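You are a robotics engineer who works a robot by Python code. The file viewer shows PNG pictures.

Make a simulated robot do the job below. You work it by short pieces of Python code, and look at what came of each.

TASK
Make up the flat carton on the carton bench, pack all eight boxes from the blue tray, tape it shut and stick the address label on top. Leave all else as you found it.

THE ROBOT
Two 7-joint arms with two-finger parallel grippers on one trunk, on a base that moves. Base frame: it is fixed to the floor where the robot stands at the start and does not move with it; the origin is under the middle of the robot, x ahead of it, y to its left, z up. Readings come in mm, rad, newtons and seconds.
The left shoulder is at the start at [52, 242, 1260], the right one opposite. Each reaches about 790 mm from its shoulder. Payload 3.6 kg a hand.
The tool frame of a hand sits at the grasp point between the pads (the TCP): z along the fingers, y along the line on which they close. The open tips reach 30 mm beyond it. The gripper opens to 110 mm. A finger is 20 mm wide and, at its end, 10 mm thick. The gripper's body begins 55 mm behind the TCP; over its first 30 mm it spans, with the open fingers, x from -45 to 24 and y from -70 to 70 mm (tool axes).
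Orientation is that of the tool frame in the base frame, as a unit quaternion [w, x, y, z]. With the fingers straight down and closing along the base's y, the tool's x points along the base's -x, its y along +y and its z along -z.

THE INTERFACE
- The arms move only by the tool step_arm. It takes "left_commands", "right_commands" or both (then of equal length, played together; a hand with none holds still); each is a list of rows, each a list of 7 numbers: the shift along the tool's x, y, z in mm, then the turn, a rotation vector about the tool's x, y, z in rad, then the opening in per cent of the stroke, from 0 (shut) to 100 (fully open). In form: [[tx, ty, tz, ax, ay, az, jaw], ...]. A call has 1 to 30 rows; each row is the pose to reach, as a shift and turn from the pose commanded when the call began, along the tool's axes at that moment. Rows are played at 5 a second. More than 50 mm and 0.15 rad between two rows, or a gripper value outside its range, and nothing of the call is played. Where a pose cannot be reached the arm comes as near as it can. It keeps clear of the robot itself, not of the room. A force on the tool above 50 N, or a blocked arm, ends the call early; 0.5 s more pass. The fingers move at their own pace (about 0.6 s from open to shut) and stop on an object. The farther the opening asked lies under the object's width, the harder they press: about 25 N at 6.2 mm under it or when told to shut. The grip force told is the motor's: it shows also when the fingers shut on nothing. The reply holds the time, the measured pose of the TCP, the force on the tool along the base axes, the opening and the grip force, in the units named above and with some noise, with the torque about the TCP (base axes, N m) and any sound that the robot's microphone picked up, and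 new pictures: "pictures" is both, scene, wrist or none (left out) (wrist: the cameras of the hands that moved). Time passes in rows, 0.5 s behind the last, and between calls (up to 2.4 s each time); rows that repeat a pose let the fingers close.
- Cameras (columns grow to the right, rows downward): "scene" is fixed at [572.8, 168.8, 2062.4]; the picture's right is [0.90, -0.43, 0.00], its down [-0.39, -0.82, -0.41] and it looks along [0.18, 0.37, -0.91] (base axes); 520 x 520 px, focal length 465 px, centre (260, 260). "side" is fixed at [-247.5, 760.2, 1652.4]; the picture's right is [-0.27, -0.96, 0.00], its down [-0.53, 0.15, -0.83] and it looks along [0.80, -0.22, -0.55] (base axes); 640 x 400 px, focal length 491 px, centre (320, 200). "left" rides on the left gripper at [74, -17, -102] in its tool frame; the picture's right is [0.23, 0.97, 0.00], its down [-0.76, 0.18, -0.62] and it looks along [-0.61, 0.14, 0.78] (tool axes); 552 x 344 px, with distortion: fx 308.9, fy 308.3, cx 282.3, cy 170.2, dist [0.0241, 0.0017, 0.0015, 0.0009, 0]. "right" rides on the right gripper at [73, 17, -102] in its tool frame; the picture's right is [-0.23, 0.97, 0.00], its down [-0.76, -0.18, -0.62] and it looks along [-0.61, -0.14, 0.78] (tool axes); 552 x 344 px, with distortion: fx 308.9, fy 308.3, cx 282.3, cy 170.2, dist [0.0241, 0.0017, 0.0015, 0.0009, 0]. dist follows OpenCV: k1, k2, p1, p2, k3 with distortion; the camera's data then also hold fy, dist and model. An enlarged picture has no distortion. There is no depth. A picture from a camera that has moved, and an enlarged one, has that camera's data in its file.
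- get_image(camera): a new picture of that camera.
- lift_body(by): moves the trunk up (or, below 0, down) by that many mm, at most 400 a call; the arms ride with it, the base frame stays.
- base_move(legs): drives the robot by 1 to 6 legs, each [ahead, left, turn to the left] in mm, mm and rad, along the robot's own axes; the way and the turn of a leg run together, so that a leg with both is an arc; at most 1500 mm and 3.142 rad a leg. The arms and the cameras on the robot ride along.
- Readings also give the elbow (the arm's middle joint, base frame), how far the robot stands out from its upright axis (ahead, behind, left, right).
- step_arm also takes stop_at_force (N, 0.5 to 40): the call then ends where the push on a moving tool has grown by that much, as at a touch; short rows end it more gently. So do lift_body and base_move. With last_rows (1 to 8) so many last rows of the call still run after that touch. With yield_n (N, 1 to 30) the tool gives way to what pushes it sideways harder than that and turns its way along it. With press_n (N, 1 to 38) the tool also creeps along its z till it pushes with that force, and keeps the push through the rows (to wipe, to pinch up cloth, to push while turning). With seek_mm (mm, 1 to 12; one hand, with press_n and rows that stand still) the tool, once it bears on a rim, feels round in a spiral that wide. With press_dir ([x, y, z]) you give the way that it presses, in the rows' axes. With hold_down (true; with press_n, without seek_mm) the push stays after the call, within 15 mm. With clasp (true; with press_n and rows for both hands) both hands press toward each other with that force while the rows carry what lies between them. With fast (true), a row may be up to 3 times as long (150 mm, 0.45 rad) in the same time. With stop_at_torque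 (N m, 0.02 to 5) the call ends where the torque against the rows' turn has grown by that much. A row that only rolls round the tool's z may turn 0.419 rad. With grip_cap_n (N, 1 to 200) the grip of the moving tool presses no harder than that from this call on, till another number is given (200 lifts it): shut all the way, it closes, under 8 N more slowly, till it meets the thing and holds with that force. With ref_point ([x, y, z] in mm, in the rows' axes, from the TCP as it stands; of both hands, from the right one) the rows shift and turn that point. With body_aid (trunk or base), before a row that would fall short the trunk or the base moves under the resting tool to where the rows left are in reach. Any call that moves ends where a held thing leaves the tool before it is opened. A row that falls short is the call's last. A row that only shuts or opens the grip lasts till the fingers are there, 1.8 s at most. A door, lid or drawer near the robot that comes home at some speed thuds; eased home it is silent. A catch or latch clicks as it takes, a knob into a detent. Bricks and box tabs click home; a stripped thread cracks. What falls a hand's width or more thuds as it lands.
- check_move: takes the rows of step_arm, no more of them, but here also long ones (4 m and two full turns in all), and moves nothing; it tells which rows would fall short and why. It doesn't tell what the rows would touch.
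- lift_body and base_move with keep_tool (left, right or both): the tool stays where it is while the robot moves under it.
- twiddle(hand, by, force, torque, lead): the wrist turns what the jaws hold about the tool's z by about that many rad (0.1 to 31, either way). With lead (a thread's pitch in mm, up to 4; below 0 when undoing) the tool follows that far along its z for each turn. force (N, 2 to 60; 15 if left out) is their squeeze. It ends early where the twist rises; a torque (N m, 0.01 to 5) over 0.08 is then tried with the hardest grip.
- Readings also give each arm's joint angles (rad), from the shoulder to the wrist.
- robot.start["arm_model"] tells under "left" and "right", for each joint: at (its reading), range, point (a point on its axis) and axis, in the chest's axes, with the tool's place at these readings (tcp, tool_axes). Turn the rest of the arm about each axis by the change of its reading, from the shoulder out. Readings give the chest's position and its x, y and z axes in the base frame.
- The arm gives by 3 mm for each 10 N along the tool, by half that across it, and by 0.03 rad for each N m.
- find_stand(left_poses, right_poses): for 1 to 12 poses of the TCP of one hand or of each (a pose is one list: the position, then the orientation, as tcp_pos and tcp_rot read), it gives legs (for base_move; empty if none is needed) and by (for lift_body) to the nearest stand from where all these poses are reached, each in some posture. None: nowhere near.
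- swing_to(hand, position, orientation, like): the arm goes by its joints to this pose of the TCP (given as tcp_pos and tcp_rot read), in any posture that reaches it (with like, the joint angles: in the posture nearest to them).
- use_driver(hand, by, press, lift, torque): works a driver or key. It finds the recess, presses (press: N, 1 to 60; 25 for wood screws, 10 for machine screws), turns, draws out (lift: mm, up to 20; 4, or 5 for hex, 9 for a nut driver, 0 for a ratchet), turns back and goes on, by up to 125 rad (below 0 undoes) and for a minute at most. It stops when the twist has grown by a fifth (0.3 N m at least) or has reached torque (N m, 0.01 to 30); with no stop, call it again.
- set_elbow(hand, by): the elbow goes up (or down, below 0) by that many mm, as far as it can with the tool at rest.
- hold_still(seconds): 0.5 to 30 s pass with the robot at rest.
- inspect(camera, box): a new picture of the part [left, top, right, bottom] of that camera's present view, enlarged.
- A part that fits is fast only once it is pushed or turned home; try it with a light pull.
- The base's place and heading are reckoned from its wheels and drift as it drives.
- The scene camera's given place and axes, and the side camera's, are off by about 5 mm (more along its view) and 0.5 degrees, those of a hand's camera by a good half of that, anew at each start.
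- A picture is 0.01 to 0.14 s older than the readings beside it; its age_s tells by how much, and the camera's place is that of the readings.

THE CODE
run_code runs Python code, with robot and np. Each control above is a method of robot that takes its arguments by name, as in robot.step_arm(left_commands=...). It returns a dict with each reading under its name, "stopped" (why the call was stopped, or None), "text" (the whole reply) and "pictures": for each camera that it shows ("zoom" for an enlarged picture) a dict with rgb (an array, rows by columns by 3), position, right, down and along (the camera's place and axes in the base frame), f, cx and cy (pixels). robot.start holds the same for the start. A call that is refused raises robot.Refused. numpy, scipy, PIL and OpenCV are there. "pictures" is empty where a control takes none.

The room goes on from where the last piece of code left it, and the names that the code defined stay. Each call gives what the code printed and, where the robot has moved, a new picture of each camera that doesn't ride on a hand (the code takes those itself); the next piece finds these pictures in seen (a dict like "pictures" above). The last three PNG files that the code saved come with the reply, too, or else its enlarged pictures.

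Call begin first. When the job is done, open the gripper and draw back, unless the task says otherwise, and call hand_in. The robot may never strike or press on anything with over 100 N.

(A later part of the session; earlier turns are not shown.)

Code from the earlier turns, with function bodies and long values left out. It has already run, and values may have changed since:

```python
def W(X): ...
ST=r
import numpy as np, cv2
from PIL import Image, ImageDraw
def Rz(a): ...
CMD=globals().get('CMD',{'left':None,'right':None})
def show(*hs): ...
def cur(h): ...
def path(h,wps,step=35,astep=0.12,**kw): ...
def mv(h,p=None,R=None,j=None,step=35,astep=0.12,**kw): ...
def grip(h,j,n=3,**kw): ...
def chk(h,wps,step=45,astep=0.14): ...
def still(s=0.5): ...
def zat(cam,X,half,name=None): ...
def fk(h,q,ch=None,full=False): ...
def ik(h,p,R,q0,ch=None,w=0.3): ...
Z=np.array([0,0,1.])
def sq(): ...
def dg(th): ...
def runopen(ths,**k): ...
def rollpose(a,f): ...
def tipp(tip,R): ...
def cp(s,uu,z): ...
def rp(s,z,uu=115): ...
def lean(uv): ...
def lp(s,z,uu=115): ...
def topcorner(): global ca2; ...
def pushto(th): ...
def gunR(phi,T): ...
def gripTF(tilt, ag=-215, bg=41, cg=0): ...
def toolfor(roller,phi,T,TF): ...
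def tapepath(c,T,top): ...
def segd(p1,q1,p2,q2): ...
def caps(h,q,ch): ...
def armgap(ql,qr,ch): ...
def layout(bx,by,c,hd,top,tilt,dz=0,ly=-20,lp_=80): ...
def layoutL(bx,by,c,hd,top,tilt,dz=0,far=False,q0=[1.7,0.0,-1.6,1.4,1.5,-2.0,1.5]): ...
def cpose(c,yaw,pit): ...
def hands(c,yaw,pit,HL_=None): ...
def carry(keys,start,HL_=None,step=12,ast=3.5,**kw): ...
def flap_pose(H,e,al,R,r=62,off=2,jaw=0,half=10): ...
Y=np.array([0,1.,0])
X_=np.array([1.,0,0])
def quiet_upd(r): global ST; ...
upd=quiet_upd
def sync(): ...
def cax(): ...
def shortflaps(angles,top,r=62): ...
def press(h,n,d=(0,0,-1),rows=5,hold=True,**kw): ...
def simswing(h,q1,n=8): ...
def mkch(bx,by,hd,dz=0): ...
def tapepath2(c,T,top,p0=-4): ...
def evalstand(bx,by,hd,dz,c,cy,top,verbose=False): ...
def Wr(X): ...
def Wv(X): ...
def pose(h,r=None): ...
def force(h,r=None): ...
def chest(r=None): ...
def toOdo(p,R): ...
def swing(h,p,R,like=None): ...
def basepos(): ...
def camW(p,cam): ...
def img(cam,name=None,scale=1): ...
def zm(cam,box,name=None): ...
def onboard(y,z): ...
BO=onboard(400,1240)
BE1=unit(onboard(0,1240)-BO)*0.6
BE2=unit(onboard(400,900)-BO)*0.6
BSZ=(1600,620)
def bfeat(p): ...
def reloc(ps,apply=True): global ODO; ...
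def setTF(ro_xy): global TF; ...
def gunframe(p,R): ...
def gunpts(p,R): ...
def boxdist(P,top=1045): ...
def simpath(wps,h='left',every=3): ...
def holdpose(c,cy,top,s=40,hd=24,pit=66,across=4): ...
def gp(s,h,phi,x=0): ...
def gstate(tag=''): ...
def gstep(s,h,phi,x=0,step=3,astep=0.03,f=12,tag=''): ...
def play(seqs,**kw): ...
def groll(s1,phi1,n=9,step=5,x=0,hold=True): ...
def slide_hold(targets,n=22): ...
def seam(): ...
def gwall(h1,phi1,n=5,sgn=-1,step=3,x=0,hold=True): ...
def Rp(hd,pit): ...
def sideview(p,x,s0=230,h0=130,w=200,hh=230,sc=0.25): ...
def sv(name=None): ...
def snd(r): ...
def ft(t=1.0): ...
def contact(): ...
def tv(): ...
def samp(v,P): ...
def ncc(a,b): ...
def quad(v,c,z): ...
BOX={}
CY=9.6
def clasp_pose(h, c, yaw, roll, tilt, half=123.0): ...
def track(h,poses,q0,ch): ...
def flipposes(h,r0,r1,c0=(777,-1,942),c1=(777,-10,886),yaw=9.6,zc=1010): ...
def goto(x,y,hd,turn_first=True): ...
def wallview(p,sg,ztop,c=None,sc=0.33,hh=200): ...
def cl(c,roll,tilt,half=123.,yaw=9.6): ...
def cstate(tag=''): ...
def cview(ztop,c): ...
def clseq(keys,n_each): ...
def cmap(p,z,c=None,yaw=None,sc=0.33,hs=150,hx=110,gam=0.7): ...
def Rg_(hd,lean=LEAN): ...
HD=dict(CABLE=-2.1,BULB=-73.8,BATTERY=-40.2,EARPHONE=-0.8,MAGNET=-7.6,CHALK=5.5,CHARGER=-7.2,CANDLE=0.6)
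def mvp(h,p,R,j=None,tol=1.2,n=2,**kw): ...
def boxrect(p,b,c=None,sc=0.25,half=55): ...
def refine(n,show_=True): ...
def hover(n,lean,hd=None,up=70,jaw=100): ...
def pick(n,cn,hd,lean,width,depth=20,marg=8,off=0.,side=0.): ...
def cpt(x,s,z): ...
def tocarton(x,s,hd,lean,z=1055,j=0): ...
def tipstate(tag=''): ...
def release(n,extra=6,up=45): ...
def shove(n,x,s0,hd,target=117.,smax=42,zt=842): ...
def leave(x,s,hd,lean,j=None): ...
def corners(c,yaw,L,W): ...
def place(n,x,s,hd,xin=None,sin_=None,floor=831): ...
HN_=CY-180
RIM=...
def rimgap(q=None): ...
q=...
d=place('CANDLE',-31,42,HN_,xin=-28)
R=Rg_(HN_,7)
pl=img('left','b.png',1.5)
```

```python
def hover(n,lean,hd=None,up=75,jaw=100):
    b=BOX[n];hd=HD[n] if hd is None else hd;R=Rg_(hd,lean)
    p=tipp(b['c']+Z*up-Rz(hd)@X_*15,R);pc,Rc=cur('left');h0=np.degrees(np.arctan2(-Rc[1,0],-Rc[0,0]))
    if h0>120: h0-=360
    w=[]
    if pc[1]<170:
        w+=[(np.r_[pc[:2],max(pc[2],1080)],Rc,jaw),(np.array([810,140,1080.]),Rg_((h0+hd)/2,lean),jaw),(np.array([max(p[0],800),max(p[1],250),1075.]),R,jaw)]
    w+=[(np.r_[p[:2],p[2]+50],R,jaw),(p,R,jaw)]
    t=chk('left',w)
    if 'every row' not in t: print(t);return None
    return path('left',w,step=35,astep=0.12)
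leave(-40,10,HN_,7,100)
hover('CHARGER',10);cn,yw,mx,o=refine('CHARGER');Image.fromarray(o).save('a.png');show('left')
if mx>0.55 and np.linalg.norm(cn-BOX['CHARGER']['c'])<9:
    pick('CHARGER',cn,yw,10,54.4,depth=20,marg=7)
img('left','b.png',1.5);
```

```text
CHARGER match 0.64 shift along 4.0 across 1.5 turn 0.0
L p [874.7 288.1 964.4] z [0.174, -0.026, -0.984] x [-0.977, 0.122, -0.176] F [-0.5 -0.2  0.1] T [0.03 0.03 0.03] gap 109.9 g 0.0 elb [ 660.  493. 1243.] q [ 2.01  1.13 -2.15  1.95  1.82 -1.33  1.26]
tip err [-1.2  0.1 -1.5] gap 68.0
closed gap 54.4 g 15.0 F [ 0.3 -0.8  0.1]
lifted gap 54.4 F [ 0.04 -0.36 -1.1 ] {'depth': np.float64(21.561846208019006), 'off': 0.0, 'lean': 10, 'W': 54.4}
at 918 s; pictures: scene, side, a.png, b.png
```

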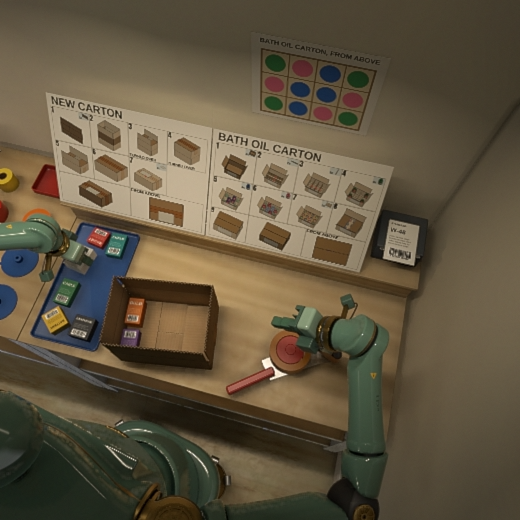

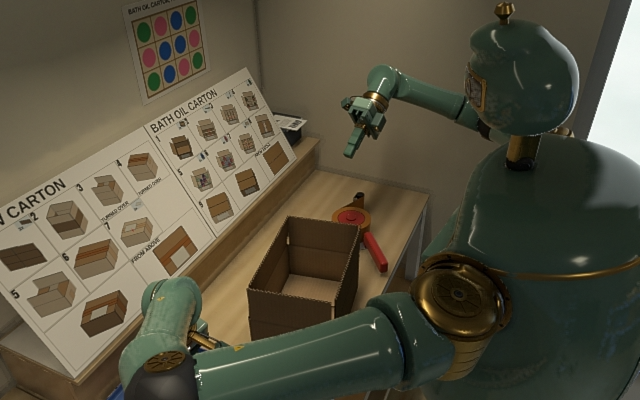

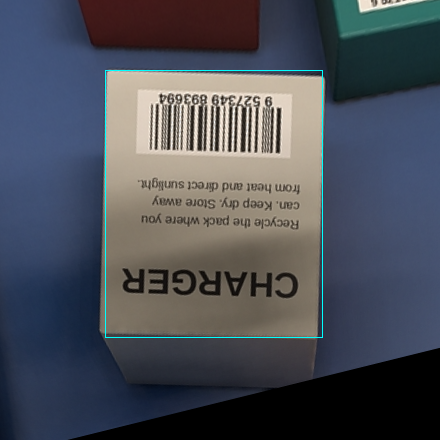

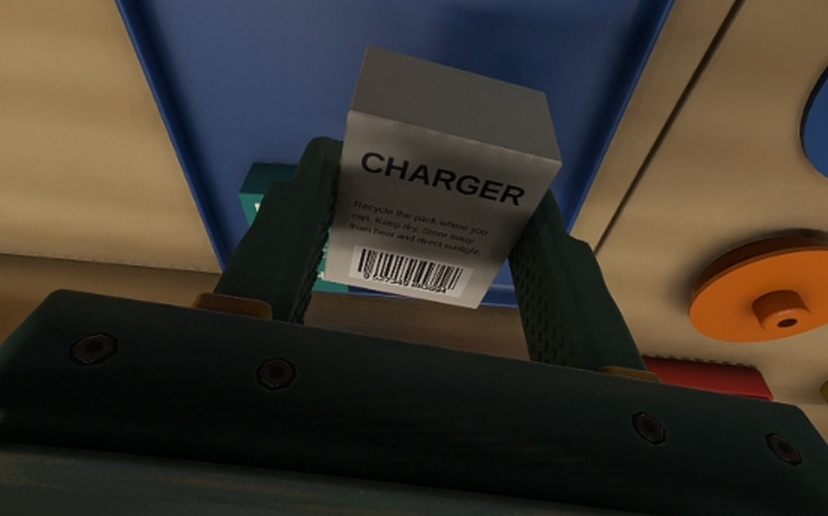

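```python
def put(n,x,s,hd,xin=None,floor=828):
    g=BOX[n]['grip'];xin=x-np.sign(x)*9 if xin is None else xin
    r=tocarton(xin,s*0.8,hd,g['lean'])
    if r is None: return None
    q=np.array(ST['left_joint angles']);R=Rg_(hd,g['lean'])
    for z in (1000,950,900,845): q,e=ik('left',tipp(cpt(x,s,z),R),R,q)
    if rimgap(q)[0]<78:
        upd(robot.set_elbow(hand='left',by=70));CMD['left']=None;print('elbow raised',rimgap(q)[0])
    d=place(n,x,s,hd,xin=xin,floor=floor);print('d',d,rimgap()[0]);return d
d=put('CHARGER',42,-43,CY)
if d is not None and -8<d<7:
    release('CHARGER',up=36)
    shove('CHARGER',42,-43,CY)
    R=Rg_(CY,10);mv('left',tipp(cpt(40,0,885),R),R,step=8,stop_at_force=4);still(0.5)
pl=img('left','b.png',1.5);Image.fromarray(cmap(pl,865,gam=0.5)).save('a.png')
```

```text
in tip x 41.5 s -44.9 z 913.4 gap 54.1 F [-0.2 -0.2 -1.4]
low tip x 42.2 s -42.5 z 889.6 gap 54.1 F [-0.9 -0.5 -0.4]
STOPPED stopped in row 18 (left hand): the force on the tool changed by as much as was asked; the 
touch (expected 844.4) tip x 42.7 s -42.6 z 843.1 gap 54.1 F [-0.5  0.5 -0.6]
d -1.2948842718346896 94.0
open tip x 43.2 s -42.8 z 842.6 gap 62.0 F [-0.3  0.4 -0.2]
up tip x 41.7 s -42.5 z 879.8 gap 62.0 F [0.2 0.1 0.3]
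behind tip x 42.6 s 10.9 z 841.5 gap 18.3 F [-0.1 -0.2  0.1]
pushed tip x 41.9 s -41.5 z 841.6 gap 18.3 F [ 0.1 -0.1 -0.9]
at 952 s; pictures: scene, side, b.png, a.png
```

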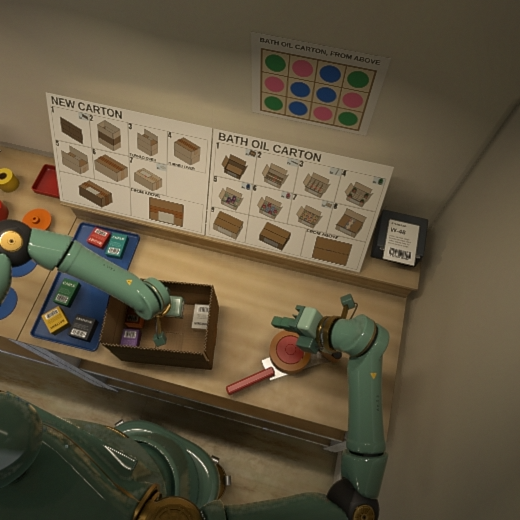

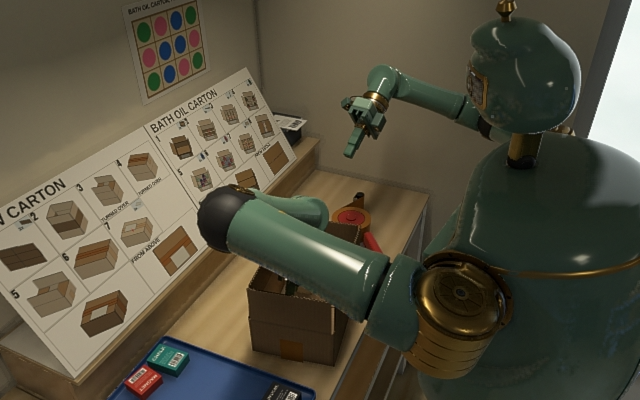

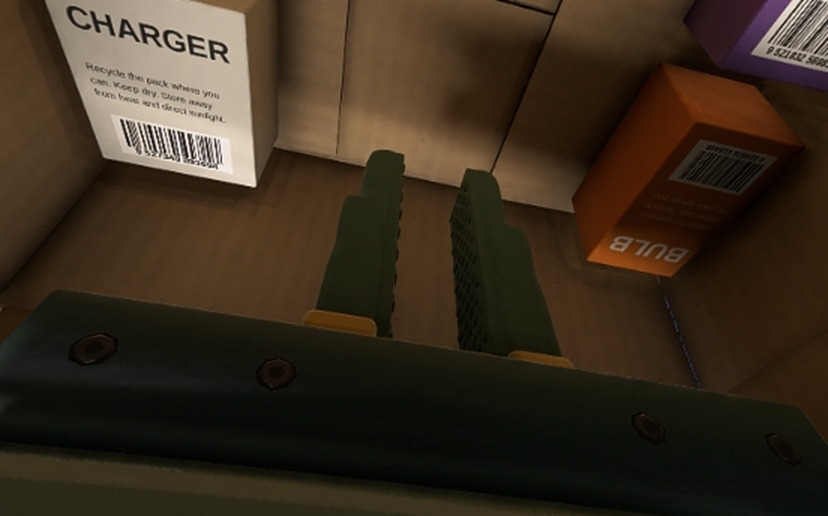

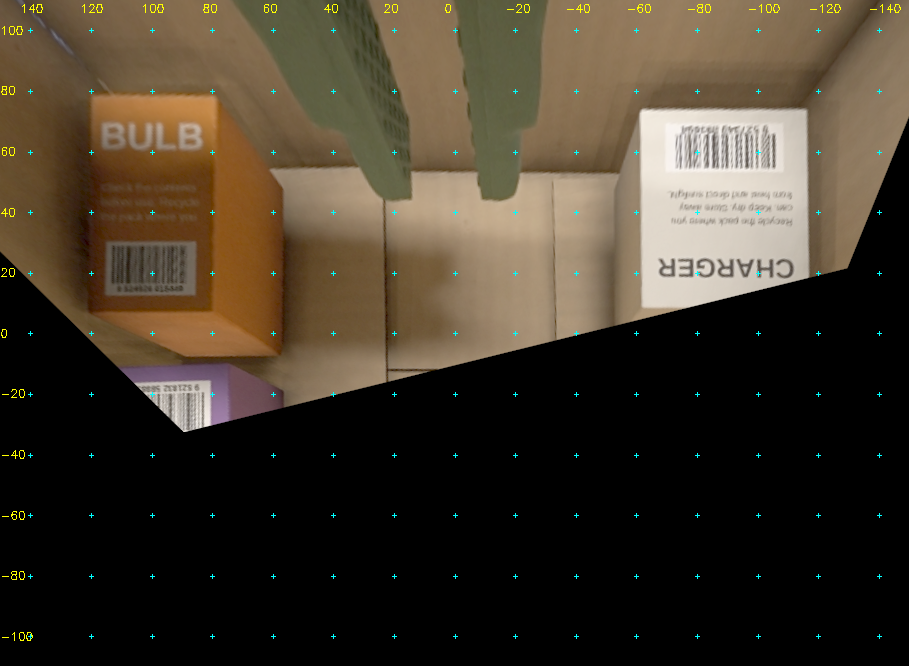

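```python
leave(40,0,CY,10,100)
hover('EARPHONE',7,hd=-90.8);cn,yw,mx,o=refine('EARPHONE');Image.fromarray(o).save('a.png');show('left')
if mx>0.55 and np.linalg.norm(cn-BOX['EARPHONE']['c'])<9:
    pick('EARPHONE',cn,yw-90,7,56,depth=16,marg=5)
img('left','b.png',1.5);
```

```text
EARPHONE match 0.98 shift along 3.0 across 1.0 turn 0.0
L p [724.6 236.9 960.8] z [-0.004, -0.116, -0.993] x [0.012, 0.993, -0.116] F [ 0.3 -0.8  1.2] T [-0.01  0.01 -0.04] gap 109.9 g 0.1 elb [ 627.  523. 1204.] q [ 1.7   1.29 -1.84  2.41  1.85 -1.52  0.17]
tip err [-1.5  0.7  1.4] gap 66.6
closed gap 58.9 g 14.4 F [ 0.6 -0.3  1.4]
STOPPED stopped in row 5 (left hand): the held thing left the tool; the commanded pose is now the 
lifted gap 3.6 F [-0.04  0.36  0.8 ] {'depth': np.float64(14.471610928262066), 'off': 0.0, 'lean': 7, 'W': 58.9}
at 974 s; pictures: scene, side, a.png, b.png
```

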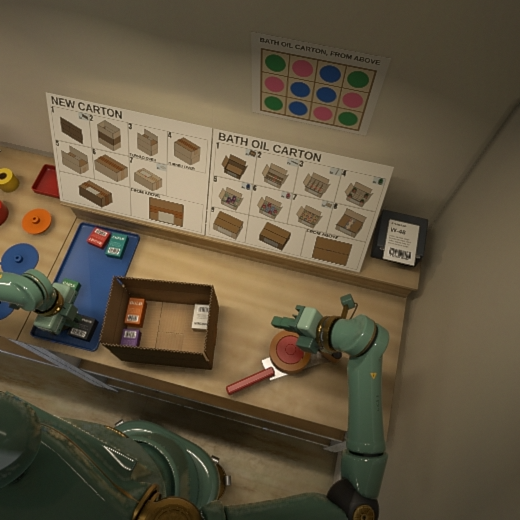

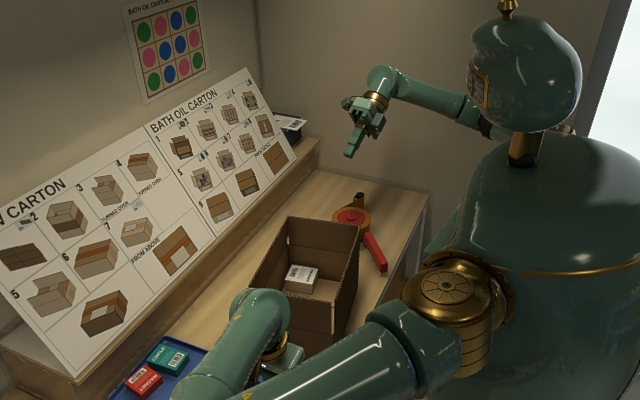

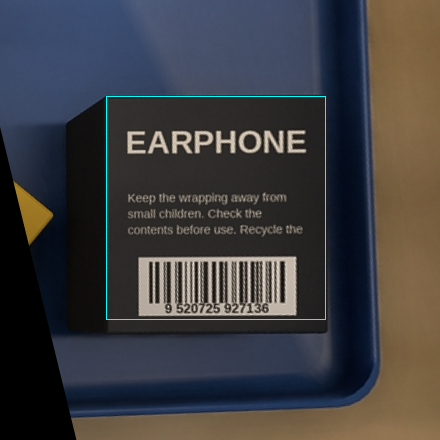

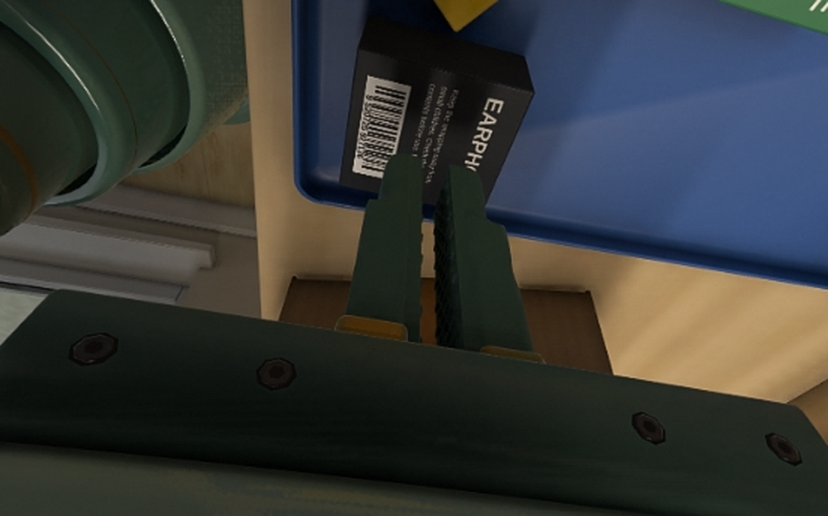

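```python
print(ST['text'][:200]);print(chest()[0].round())
CMD['left']=None
hover('EARPHONE',7,hd=-90.8);cn,yw,mx,o=refine('EARPHONE')
pA=zat('left',BOX['EARPHONE']['c'],75)
p,R=cur('left');mv('left',p+[0,-55,0],R);still(0.5);pB=zat('left',BOX['EARPHONE']['c'],75)
b=dict(BOX['EARPHONE']);best=[]
for z in np.arange(840,868,1.):
    c=np.r_[cn[:2],z];A_=boxrect(pA,b,c,half=24);B_=boxrect(pB,b,c,half=24)
    g=lambda a:cv2.GaussianBlur(cv2.cvtColor(a,cv2.COLOR_RGB2GRAY).astype(np.float32),(0,0),2)
    best.append((round(float(ncc(g(A_),g(B_))),2),z))
print(sorted(best)[-3:])
Image.fromarray(np.hstack([o,boxrect(pB,b)])).save('a.png')
```

```text
time_s: 973.9
left_tcp_pos: [301.8, 698.5, 911.7]
left_tcp_rot: [0.057, 0.353, 0.933, -0.025]
left_ft_force: [-0.3, 0.2, 0.8]
left_mean force: [-0.09, 0.01, -0.07]
left_torque: [-0.02, 0.04, -0.01]
le
[ 400.   24. 1218.]
EARPHONE match 0.98 shift along 5.0 across 1.8 turn -1.0
[(0.23, np.float64(847.0)), (0.23, np.float64(848.0)), (0.24, np.float64(840.0))]
at 977 s; pictures: scene, side, a.png
```

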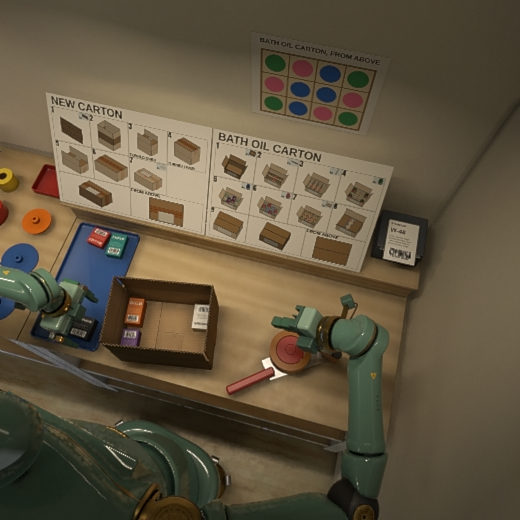

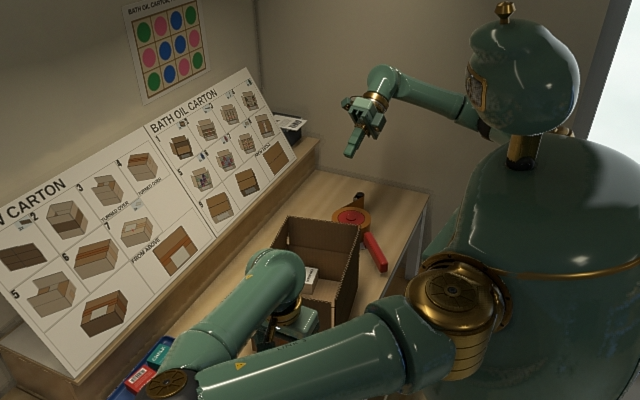

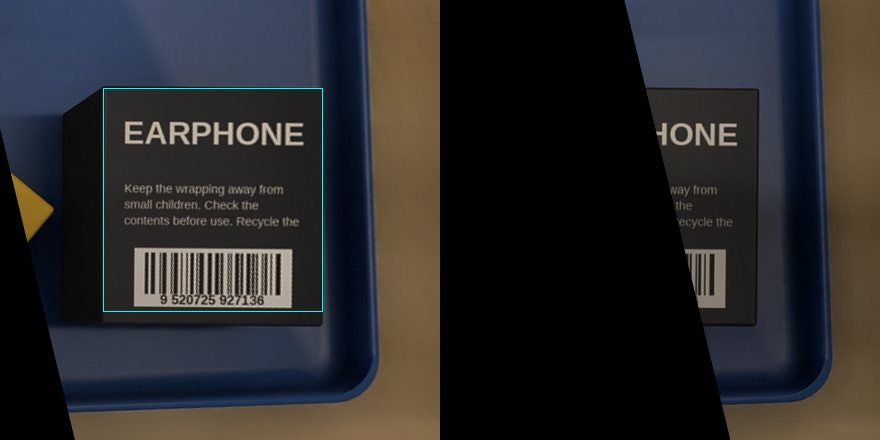

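```python
def pick(n,cn,hd,lean,width,depth=20,marg=8,off=0.,side=0.,cap=16):
    R=Rg_(hd,lean);f=Rz(hd)@X_;e=Rz(hd)@Y;j=(width+2*marg)/1.1
    tip=cn+f*off+e*side
    r=mvp('left',tipp(tip+Z*12,R),R,j,step=20);grip('left',j,n=2)
    r=mvp('left',tipp(tip-Z*depth,R),R,j,step=4,stop_at_force=4,n=1)
    if r['stopped']: show('left');return False
    p,_=pose('left');print('tip err',((p+R[:,2]*30-(tip-Z*depth))@Rz(hd)).round(1),'gap',ST['left_finger_gap'])
    r=grip('left',0,n=8,grip_cap_n=cap)
    p,Rm=pose('left');BOX[n]['grip']=dict(depth=cn[2]-(p+Rm[:,2]*30)[2],off=off,lean=lean,W=ST['left_finger_gap'])
    print('closed gap',ST['left_finger_gap'],'g',ST['left_gripper_force'],'F',force('left').round(1))
    p,R=cur('left');r=mv('left',p+Z*8,R,0,step=2,stop_at_force=8);still(1.0);print('  8mm: gap',ST['left_finger_gap'],'F',force('left').round(2))
    if r['stopped']: return False
    r=mv('left',p+Z*50,R,0,step=8,stop_at_force=8);still(0.8)
    print('lifted gap',ST['left_finger_gap'],'F',force('left').round(2),BOX[n]['grip'])
    return not r['stopped']
ok=pick('EARPHONE',cn+[-1.6,0,0],yw-90,7,59.3,depth=24,marg=4)
img('left','b.png',1.5);
```

```text
tip err [-1.  -1.7 -0.5] gap 67.0
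closed gap 59.1 g 14.1 F [-0.1  0.9  0.2]
  8mm: gap 59.1 F [-0.43 -0.11  0.1 ]
lifted gap 59.1 F [ 0.54 -0.32  0.9 ] {'depth': np.float64(25.874530071150048), 'off': 0.0, 'lean': 7, 'W': 59.1}
at 991 s; pictures: scene, side, b.png
```

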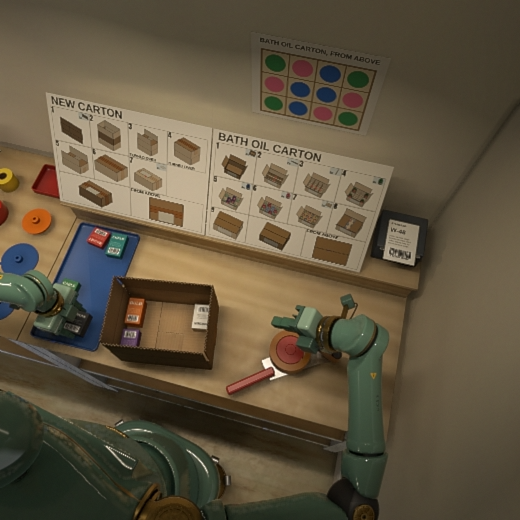

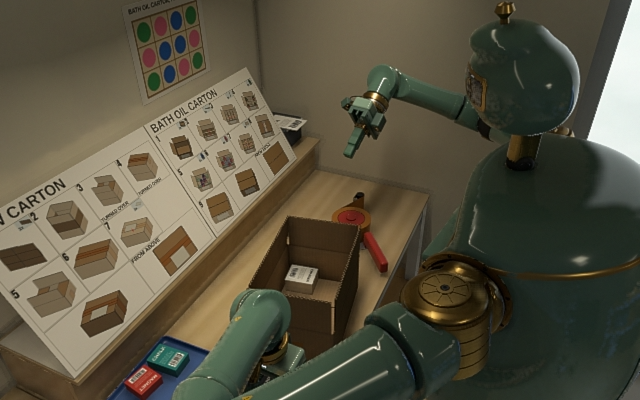

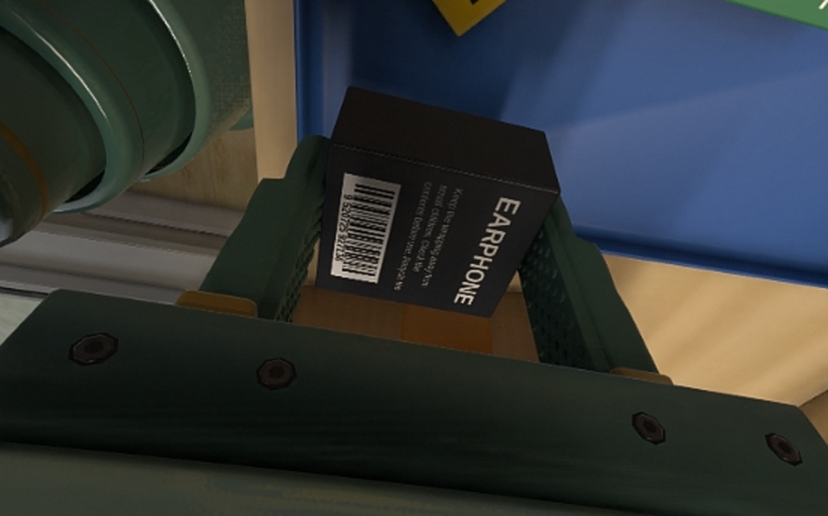

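```python
d=put('EARPHONE',-41,-43,HN_,xin=-38)
if d is not None and -8<d<7:
    release('EARPHONE',up=42)
    shove('EARPHONE',-41,-43,HN_,target=118)
    R=Rg_(HN_,7);mv('left',tipp(cpt(-39,0,885),R),R,step=8,stop_at_force=4);still(0.5)
pl=img('left','b.png',1.5);Image.fromarray(cmap(pl,860,gam=0.5)).save('a.png')
```

```text
in tip x -41.4 s -41.8 z 912.9 gap 59.1 F [-0.5  0.3 -0.7]
low tip x -40.6 s -42.6 z 878.1 gap 59.1 F [1.  0.  0.3]
STOPPED stopped in row 17 (left hand): the force on the tool changed by as much as was asked; the 
touch (expected 834.1) tip x -40.0 s -41.5 z 832.8 gap 59.1 F [-0.7  0.3 -0.5]
d -1.2967691522039786 72.0
open tip x -39.4 s -41.7 z 832.3 gap 66.9 F [-0.8 -0.1 -0.6]
up tip x -40.7 s -41.3 z 874.4 gap 66.9 F [0.1 0.5 0.4]
behind tip x -41.2 s 9.3 z 840.8 gap 11.0 F [ 0.3 -0.7 -1. ]
pushed tip x -40.3 s -42.7 z 841.8 gap 11.0 F [-0.6  0.1  0.3]
at 1024 s; pictures: scene, side, b.png, a.png
```

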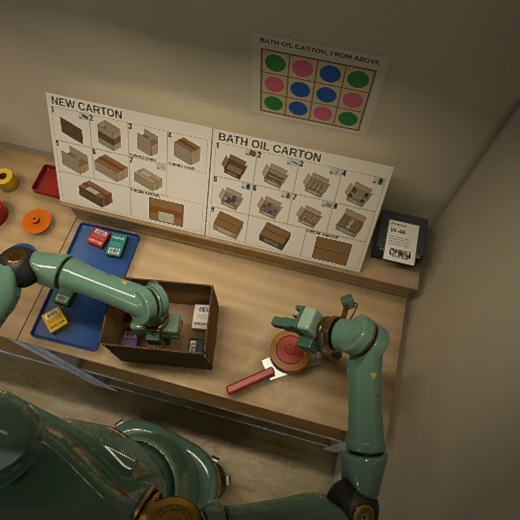

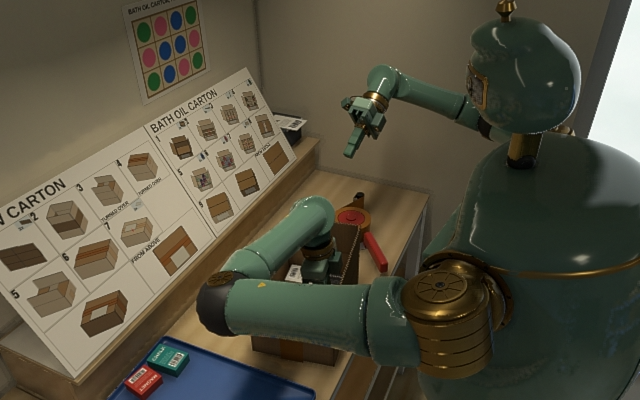

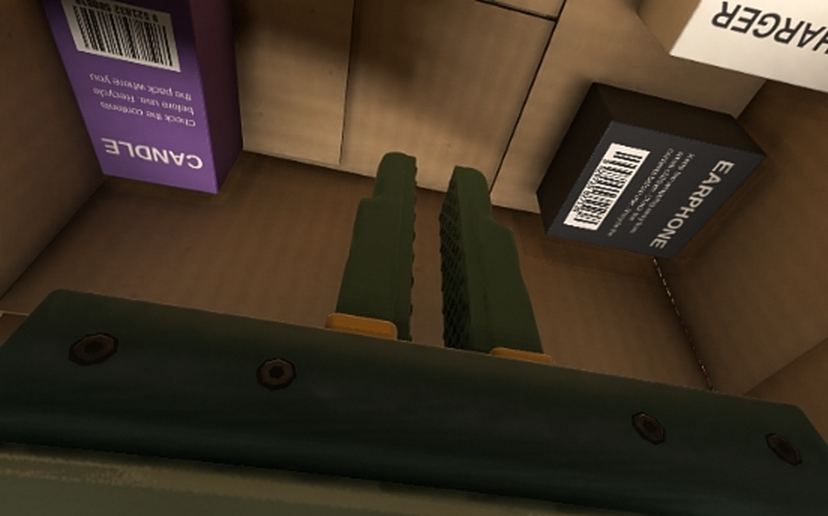

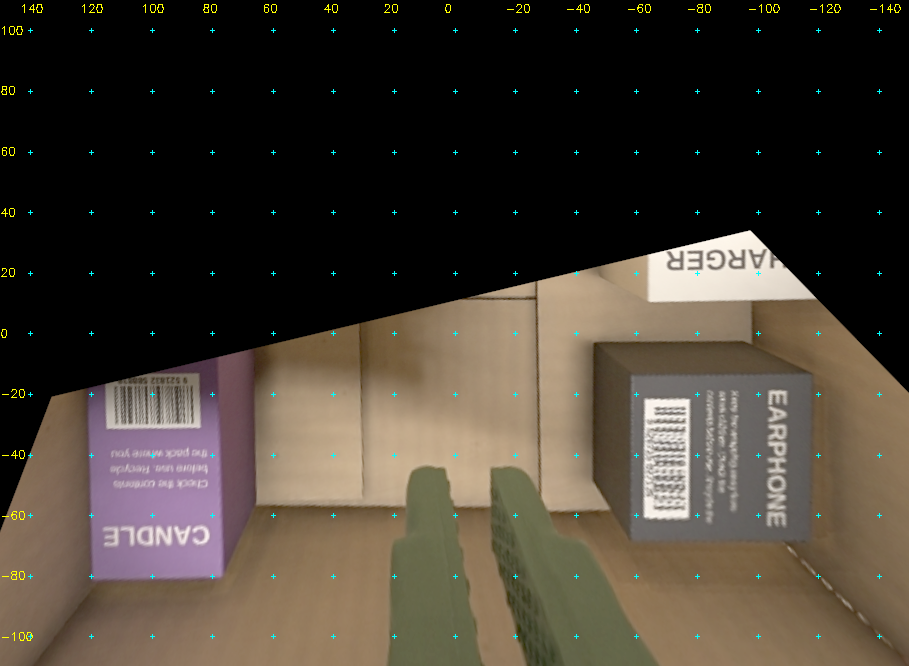

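```python
leave(-39,0,HN_,7,100)
r=hover('BATTERY',7,hd=-130.2)
if r is not None:
    cn,yw,mx,o=refine('BATTERY');Image.fromarray(o).save('a.png');show('left')
    if mx>0.55 and np.linalg.norm(cn-BOX['BATTERY']['c'])<9:
        ok=pick('BATTERY',cn,yw-180,7,49.5,depth=23,marg=7)
img('left','b.png',1.5);
```

```text
BATTERY match 0.94 shift along 2.5 across -3.0 turn 0.0
L p [739.2 312.  960.9] z [-0.084, -0.09, -0.992] x [0.645, 0.754, -0.123] F [-0.2 -0.7  0.1] T [ 0.01 -0.02 -0.01] gap 110.4 g 0.0 elb [ 579.  549. 1202.] q [ 1.57  1.47 -1.68  2.26  2.03 -1.65 -0.82]
tip err [-1.3 -0.7  0.8] gap 63.2
closed gap 49.6 g 14.7 F [-0.1  0.6 -0.2]
  8mm: gap 49.6 F [ 0.92  0.   -1.1 ]
lifted gap 49.6 F [ 0.26  1.54 -1.1 ] {'depth': np.float64(22.676426256628247), 'off': 0.0, 'lean': 7, 'W': 49.6}
at 1048 s; pictures: scene, side, a.png, b.png
```

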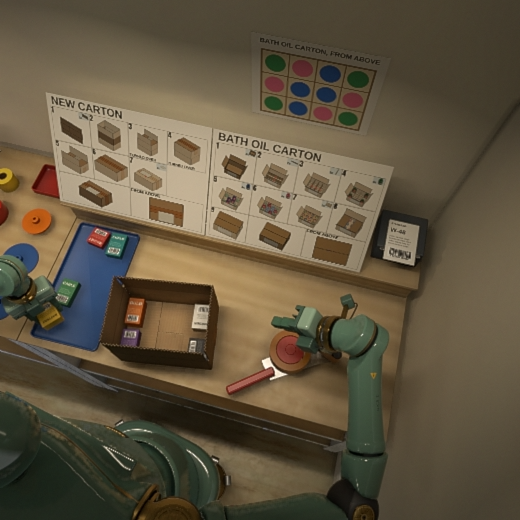

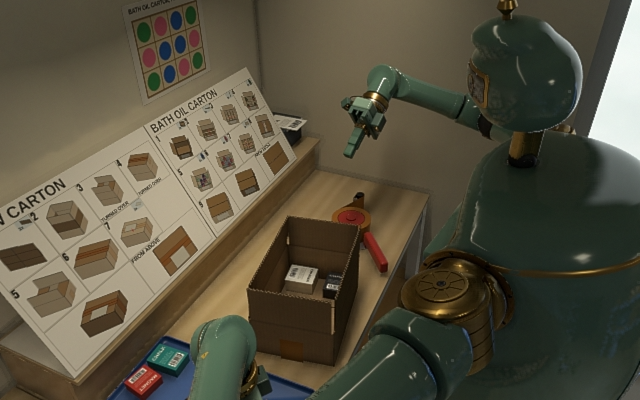

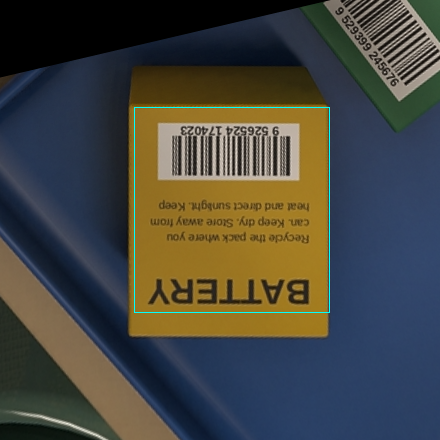

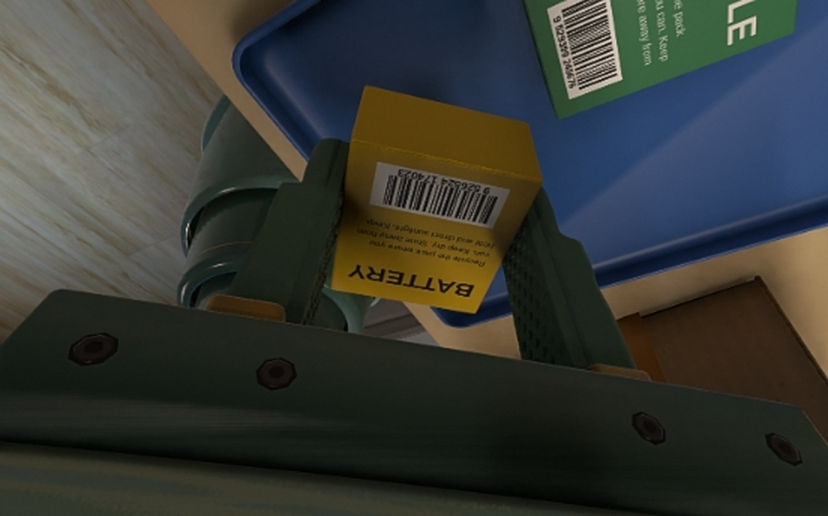

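```python
d=put('BATTERY',-40,33,HN_,xin=-38)
if d is not None and -8<d<7:
    release('BATTERY',extra=5,up=40)
    shove('BATTERY',-42,33,HN_,target=76,zt=840)
    R=Rg_(HN_,7);mv('left',tipp(cpt(-39,-10,885),R),R,step=8,stop_at_force=4);still(0.5)
pl=img('left','b.png',1.5);Image.fromarray(cmap(pl,859,gam=0.5)).save('a.png')
```

```text
elbow raised 61.0
in tip x -39.7 s 33.0 z 914.5 gap 49.6 F [ 0.8  0.7 -1.7]
low tip x -39.9 s 33.5 z 881.8 gap 49.6 F [-0.4 -0.6 -1.9]
STOPPED stopped in row 17 (left hand): the force on the tool changed by as much as was asked; the 
touch (expected 837.3) tip x -39.3 s 33.7 z 835.1 gap 49.6 F [ 0.2 -0.3 -1.7]
d -2.1790375733975225 77.0
open tip x -38.9 s 33.6 z 834.6 gap 55.7 F [-0.7 -0.3  0.2]
up tip x -41.5 s 33.6 z 874.9 gap 55.7 F [-0.8 -0.4 -0.2]
behind tip x -42.7 s -9.9 z 840.4 gap 0.1 F [-0.2 -0.1  0.3]
pushed tip x -43.3 s 14.3 z 838.7 gap 0.1 F [-1.1 -0.3  0.3]
at 1078 s; pictures: scene, side, b.png, a.png
```

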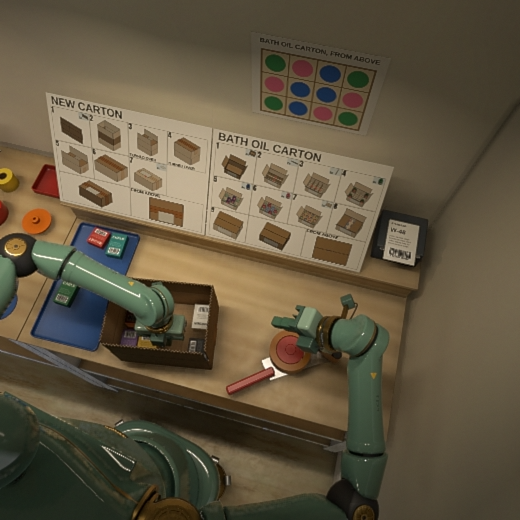

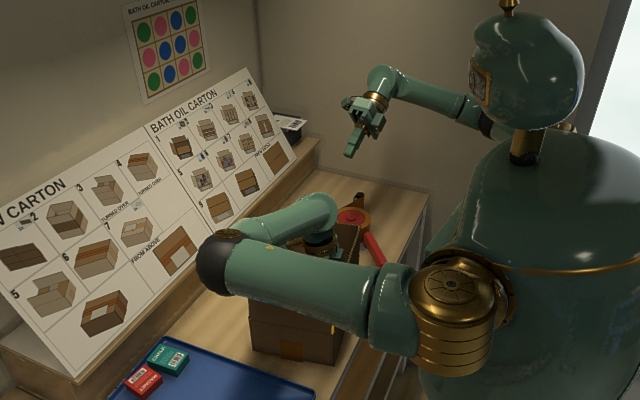

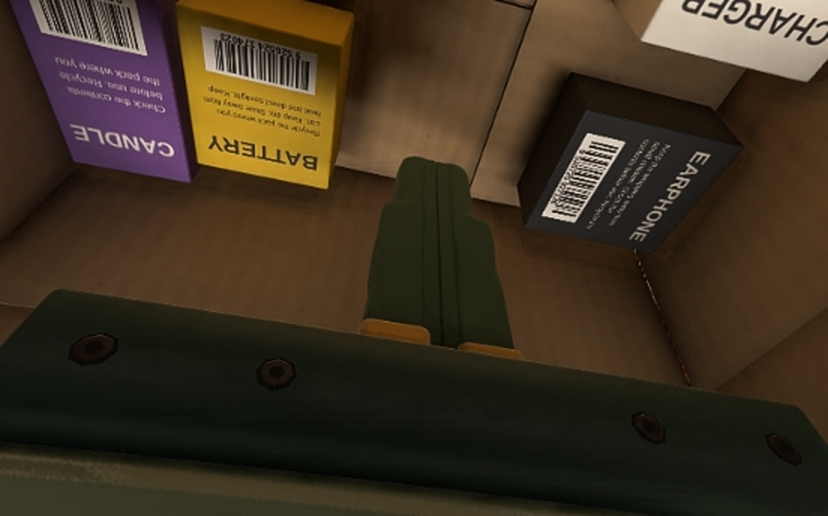

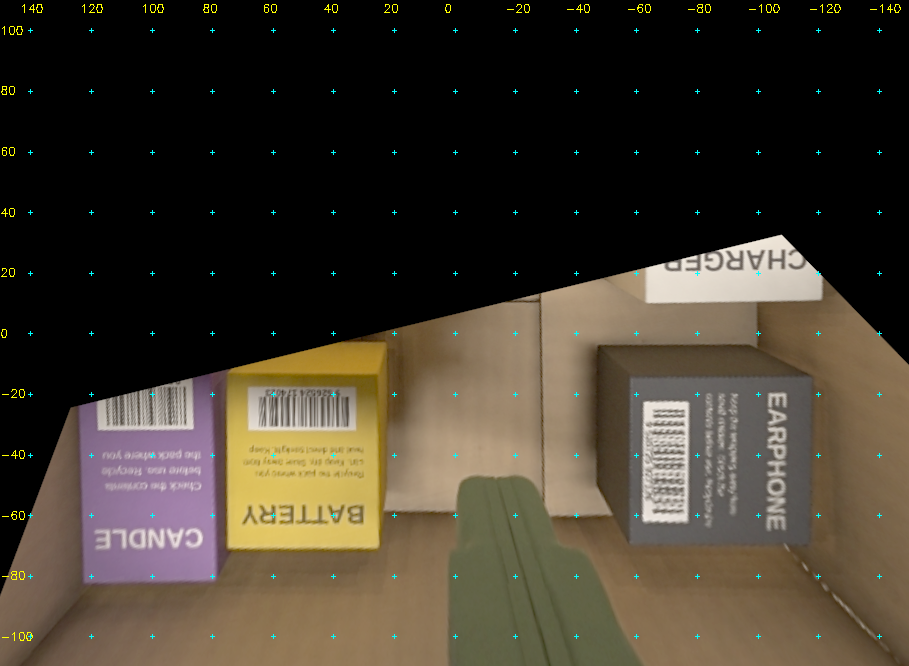

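```python
leave(-39,-10,HN_,7,100)
r=hover('CABLE',10)
if r is not None:
    cn,yw,mx,o=refine('CABLE');Image.fromarray(o).save('a.png');show('left')
    if mx>0.5 and np.linalg.norm(cn-BOX['CABLE']['c'])<9:
        ok=pick('CABLE',cn,yw,10,45,depth=21,marg=7)
img('left','b.png',1.5);
```

```text
CABLE match 0.32 shift along 3.2 across 1.0 turn 0.0
L p [783.7 302.9 955. ] z [0.176, -0.007, -0.984] x [-0.984, 0.033, -0.176] F [1.1 0.1 0.3] T [0.03 0.01 0.02] gap 109.8 g 0.1 elb [ 603.  535. 1227.] q [ 2.03  1.36 -2.22  2.3   1.65 -1.43  1.54]
at 1093 s; pictures: scene, side, a.png, b.png
```

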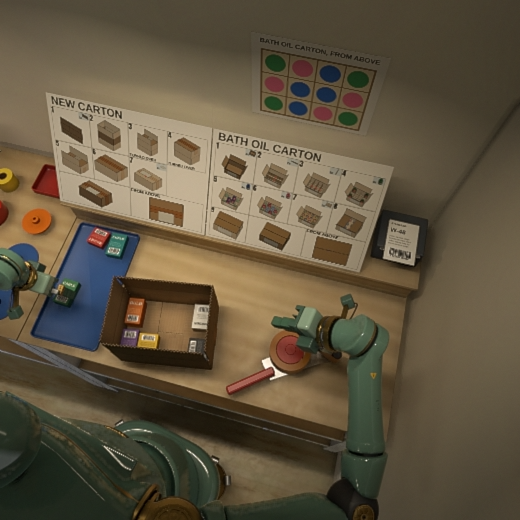

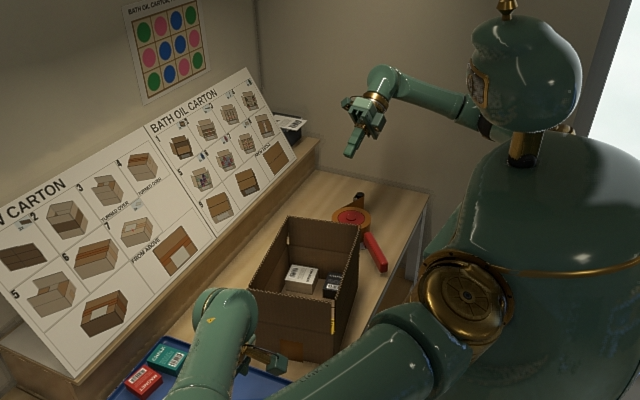

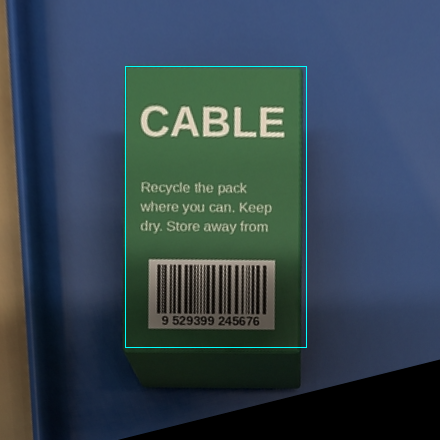

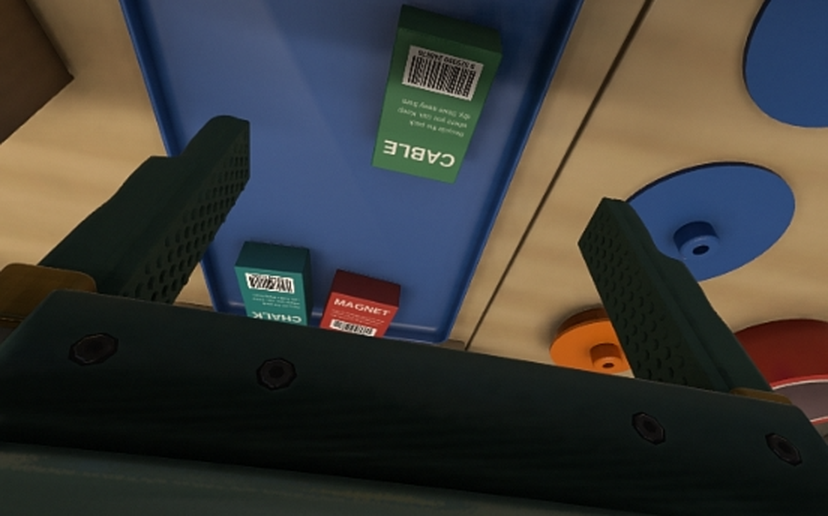

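```python
ok=pick('CABLE',cn+[-0.5,0.7,0],yw,10,44,depth=21,marg=5)
if ok:
    d=put('CABLE',42,35,CY)
    if d is not None and -8<d<7:
        release('CABLE',extra=5,up=44)
        shove('CABLE',42,35,CY,target=76,zt=839)
        R=Rg_(CY,10);mv('left',tipp(cpt(40,-10,885),R),R,step=8,stop_at_force=4);still(0.5)
pl=img('left','b.png',1.5);Image.fromarray(cmap(pl,856,gam=0.5)).save('a.png')
```

```text
tip err [ 0.6  0.7 -0.7] gap 53.7
closed gap 43.8 g 14.7 F [1.2 0.1 1.6]
  8mm: gap 43.8 F [ 0.38 -0.6  -0.9 ]
lifted gap 43.8 F [ 0.26  0.62 -0.9 ] {'depth': np.float64(21.248024970466076), 'off': 0.0, 'lean': 10, 'W': 43.8}
in tip x 41.5 s 33.5 z 913.0 gap 43.8 F [-0.3 -0.4 -0.2]
low tip x 42.1 s 33.7 z 877.5 gap 43.8 F [ 0.2  0.2 -0.4]
STOPPED stopped in row 17 (left hand): the force on the tool changed by as much as was asked; the 
touch (expected 834.3) tip x 42.0 s 34.9 z 833.5 gap 43.8 F [-0.3 -0.2  0.8]
d -0.7909560895838013 83.0
open tip x 41.6 s 34.7 z 832.9 gap 49.8 F [ 0.2 -0.1  0.9]
up tip x 42.8 s 34.4 z 877.9 gap 49.9 F [-0.2 -0.6 -0.4]
behind tip x 41.8 s -4.6 z 838.6 gap 0.0 F [0.1 1.1 0.4]
pushed tip x 42.6 s 19.5 z 839.1 gap 0.0 F [-0.3 -0.5 -0.6]
at 1137 s; pictures: scene, side, b.png, a.png
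```

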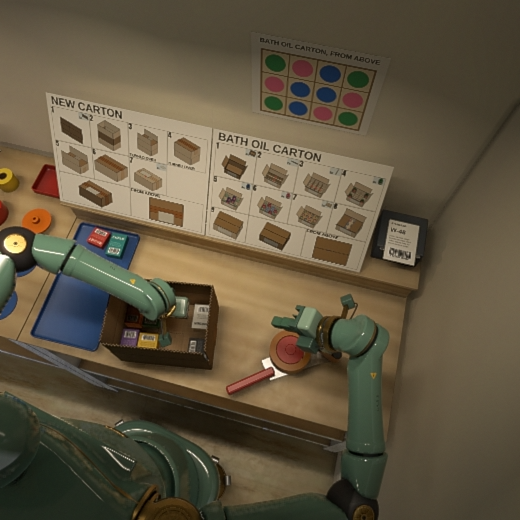

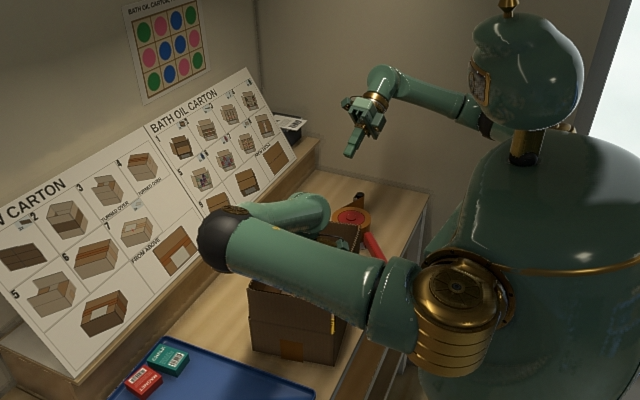

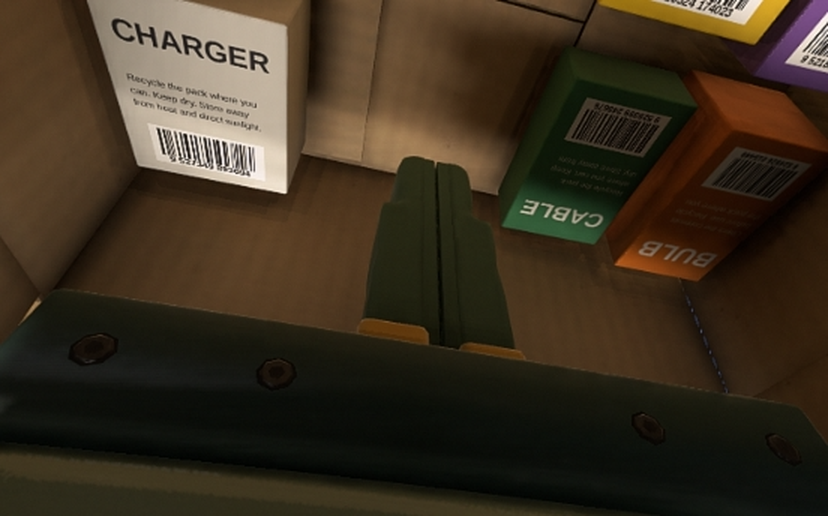

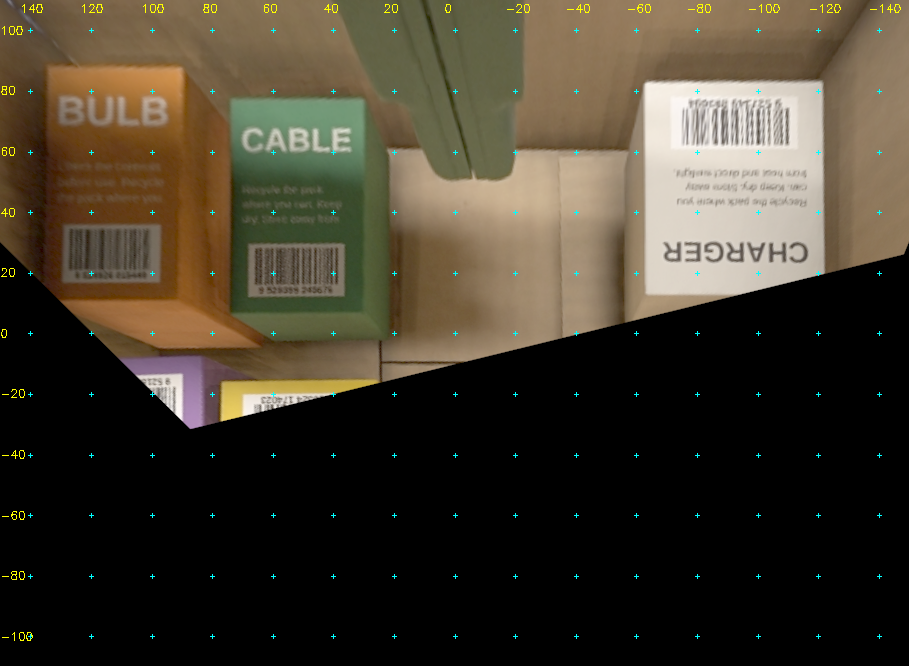

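```python
leave(40,-10,CY,10,100)
r=hover('MAGNET',10,up=85)
c1_,y1,m1,o1=refine('MAGNET');c2_,y2,m2,o2=refine('CHALK')
K=(corners(c2_,y2,BOX['CHALK']['L'],BOX['CHALK']['W'])-c1_)@Rz(y1);print(K.round(1),BOX['MAGNET']['W']/2);print(BO,BE1,BE2,BSZ)
Image.fromarray(np.hstack([o1,o2])).save('a.png');img('left','b.png',1.5);show('left')
```

```text
MAGNET match 0.92 shift along 3.2 across 0.8 turn 0.0
CHALK match 0.57 shift along 3.8 across 0.2 turn 0.0
[[ 26.6 -34.8   2. ]
 [ 36.5 -77.3   2. ]
 [-29.9 -92.7   2. ]
 [-39.8 -50.2   2. ]] 22.582806629878284
[1195.3  400.  1240. ] [ 0.  -0.6  0. ] [-0.3   0.   -0.52] (1600, 620)
L p [970.2 289.2 962.6] z [0.178, -0.015, -0.984] x [-0.975, 0.133, -0.178] F [0.3 0.7 0. ] T [-0.03  0.    0.  ] gap 109.9 g 0.0 elb [ 706.  452. 1217.] q [ 1.71  0.94 -1.82  1.49  1.9  -1.41  1.02]
at 1149 s; pictures: scene, side, a.png, b.png
```

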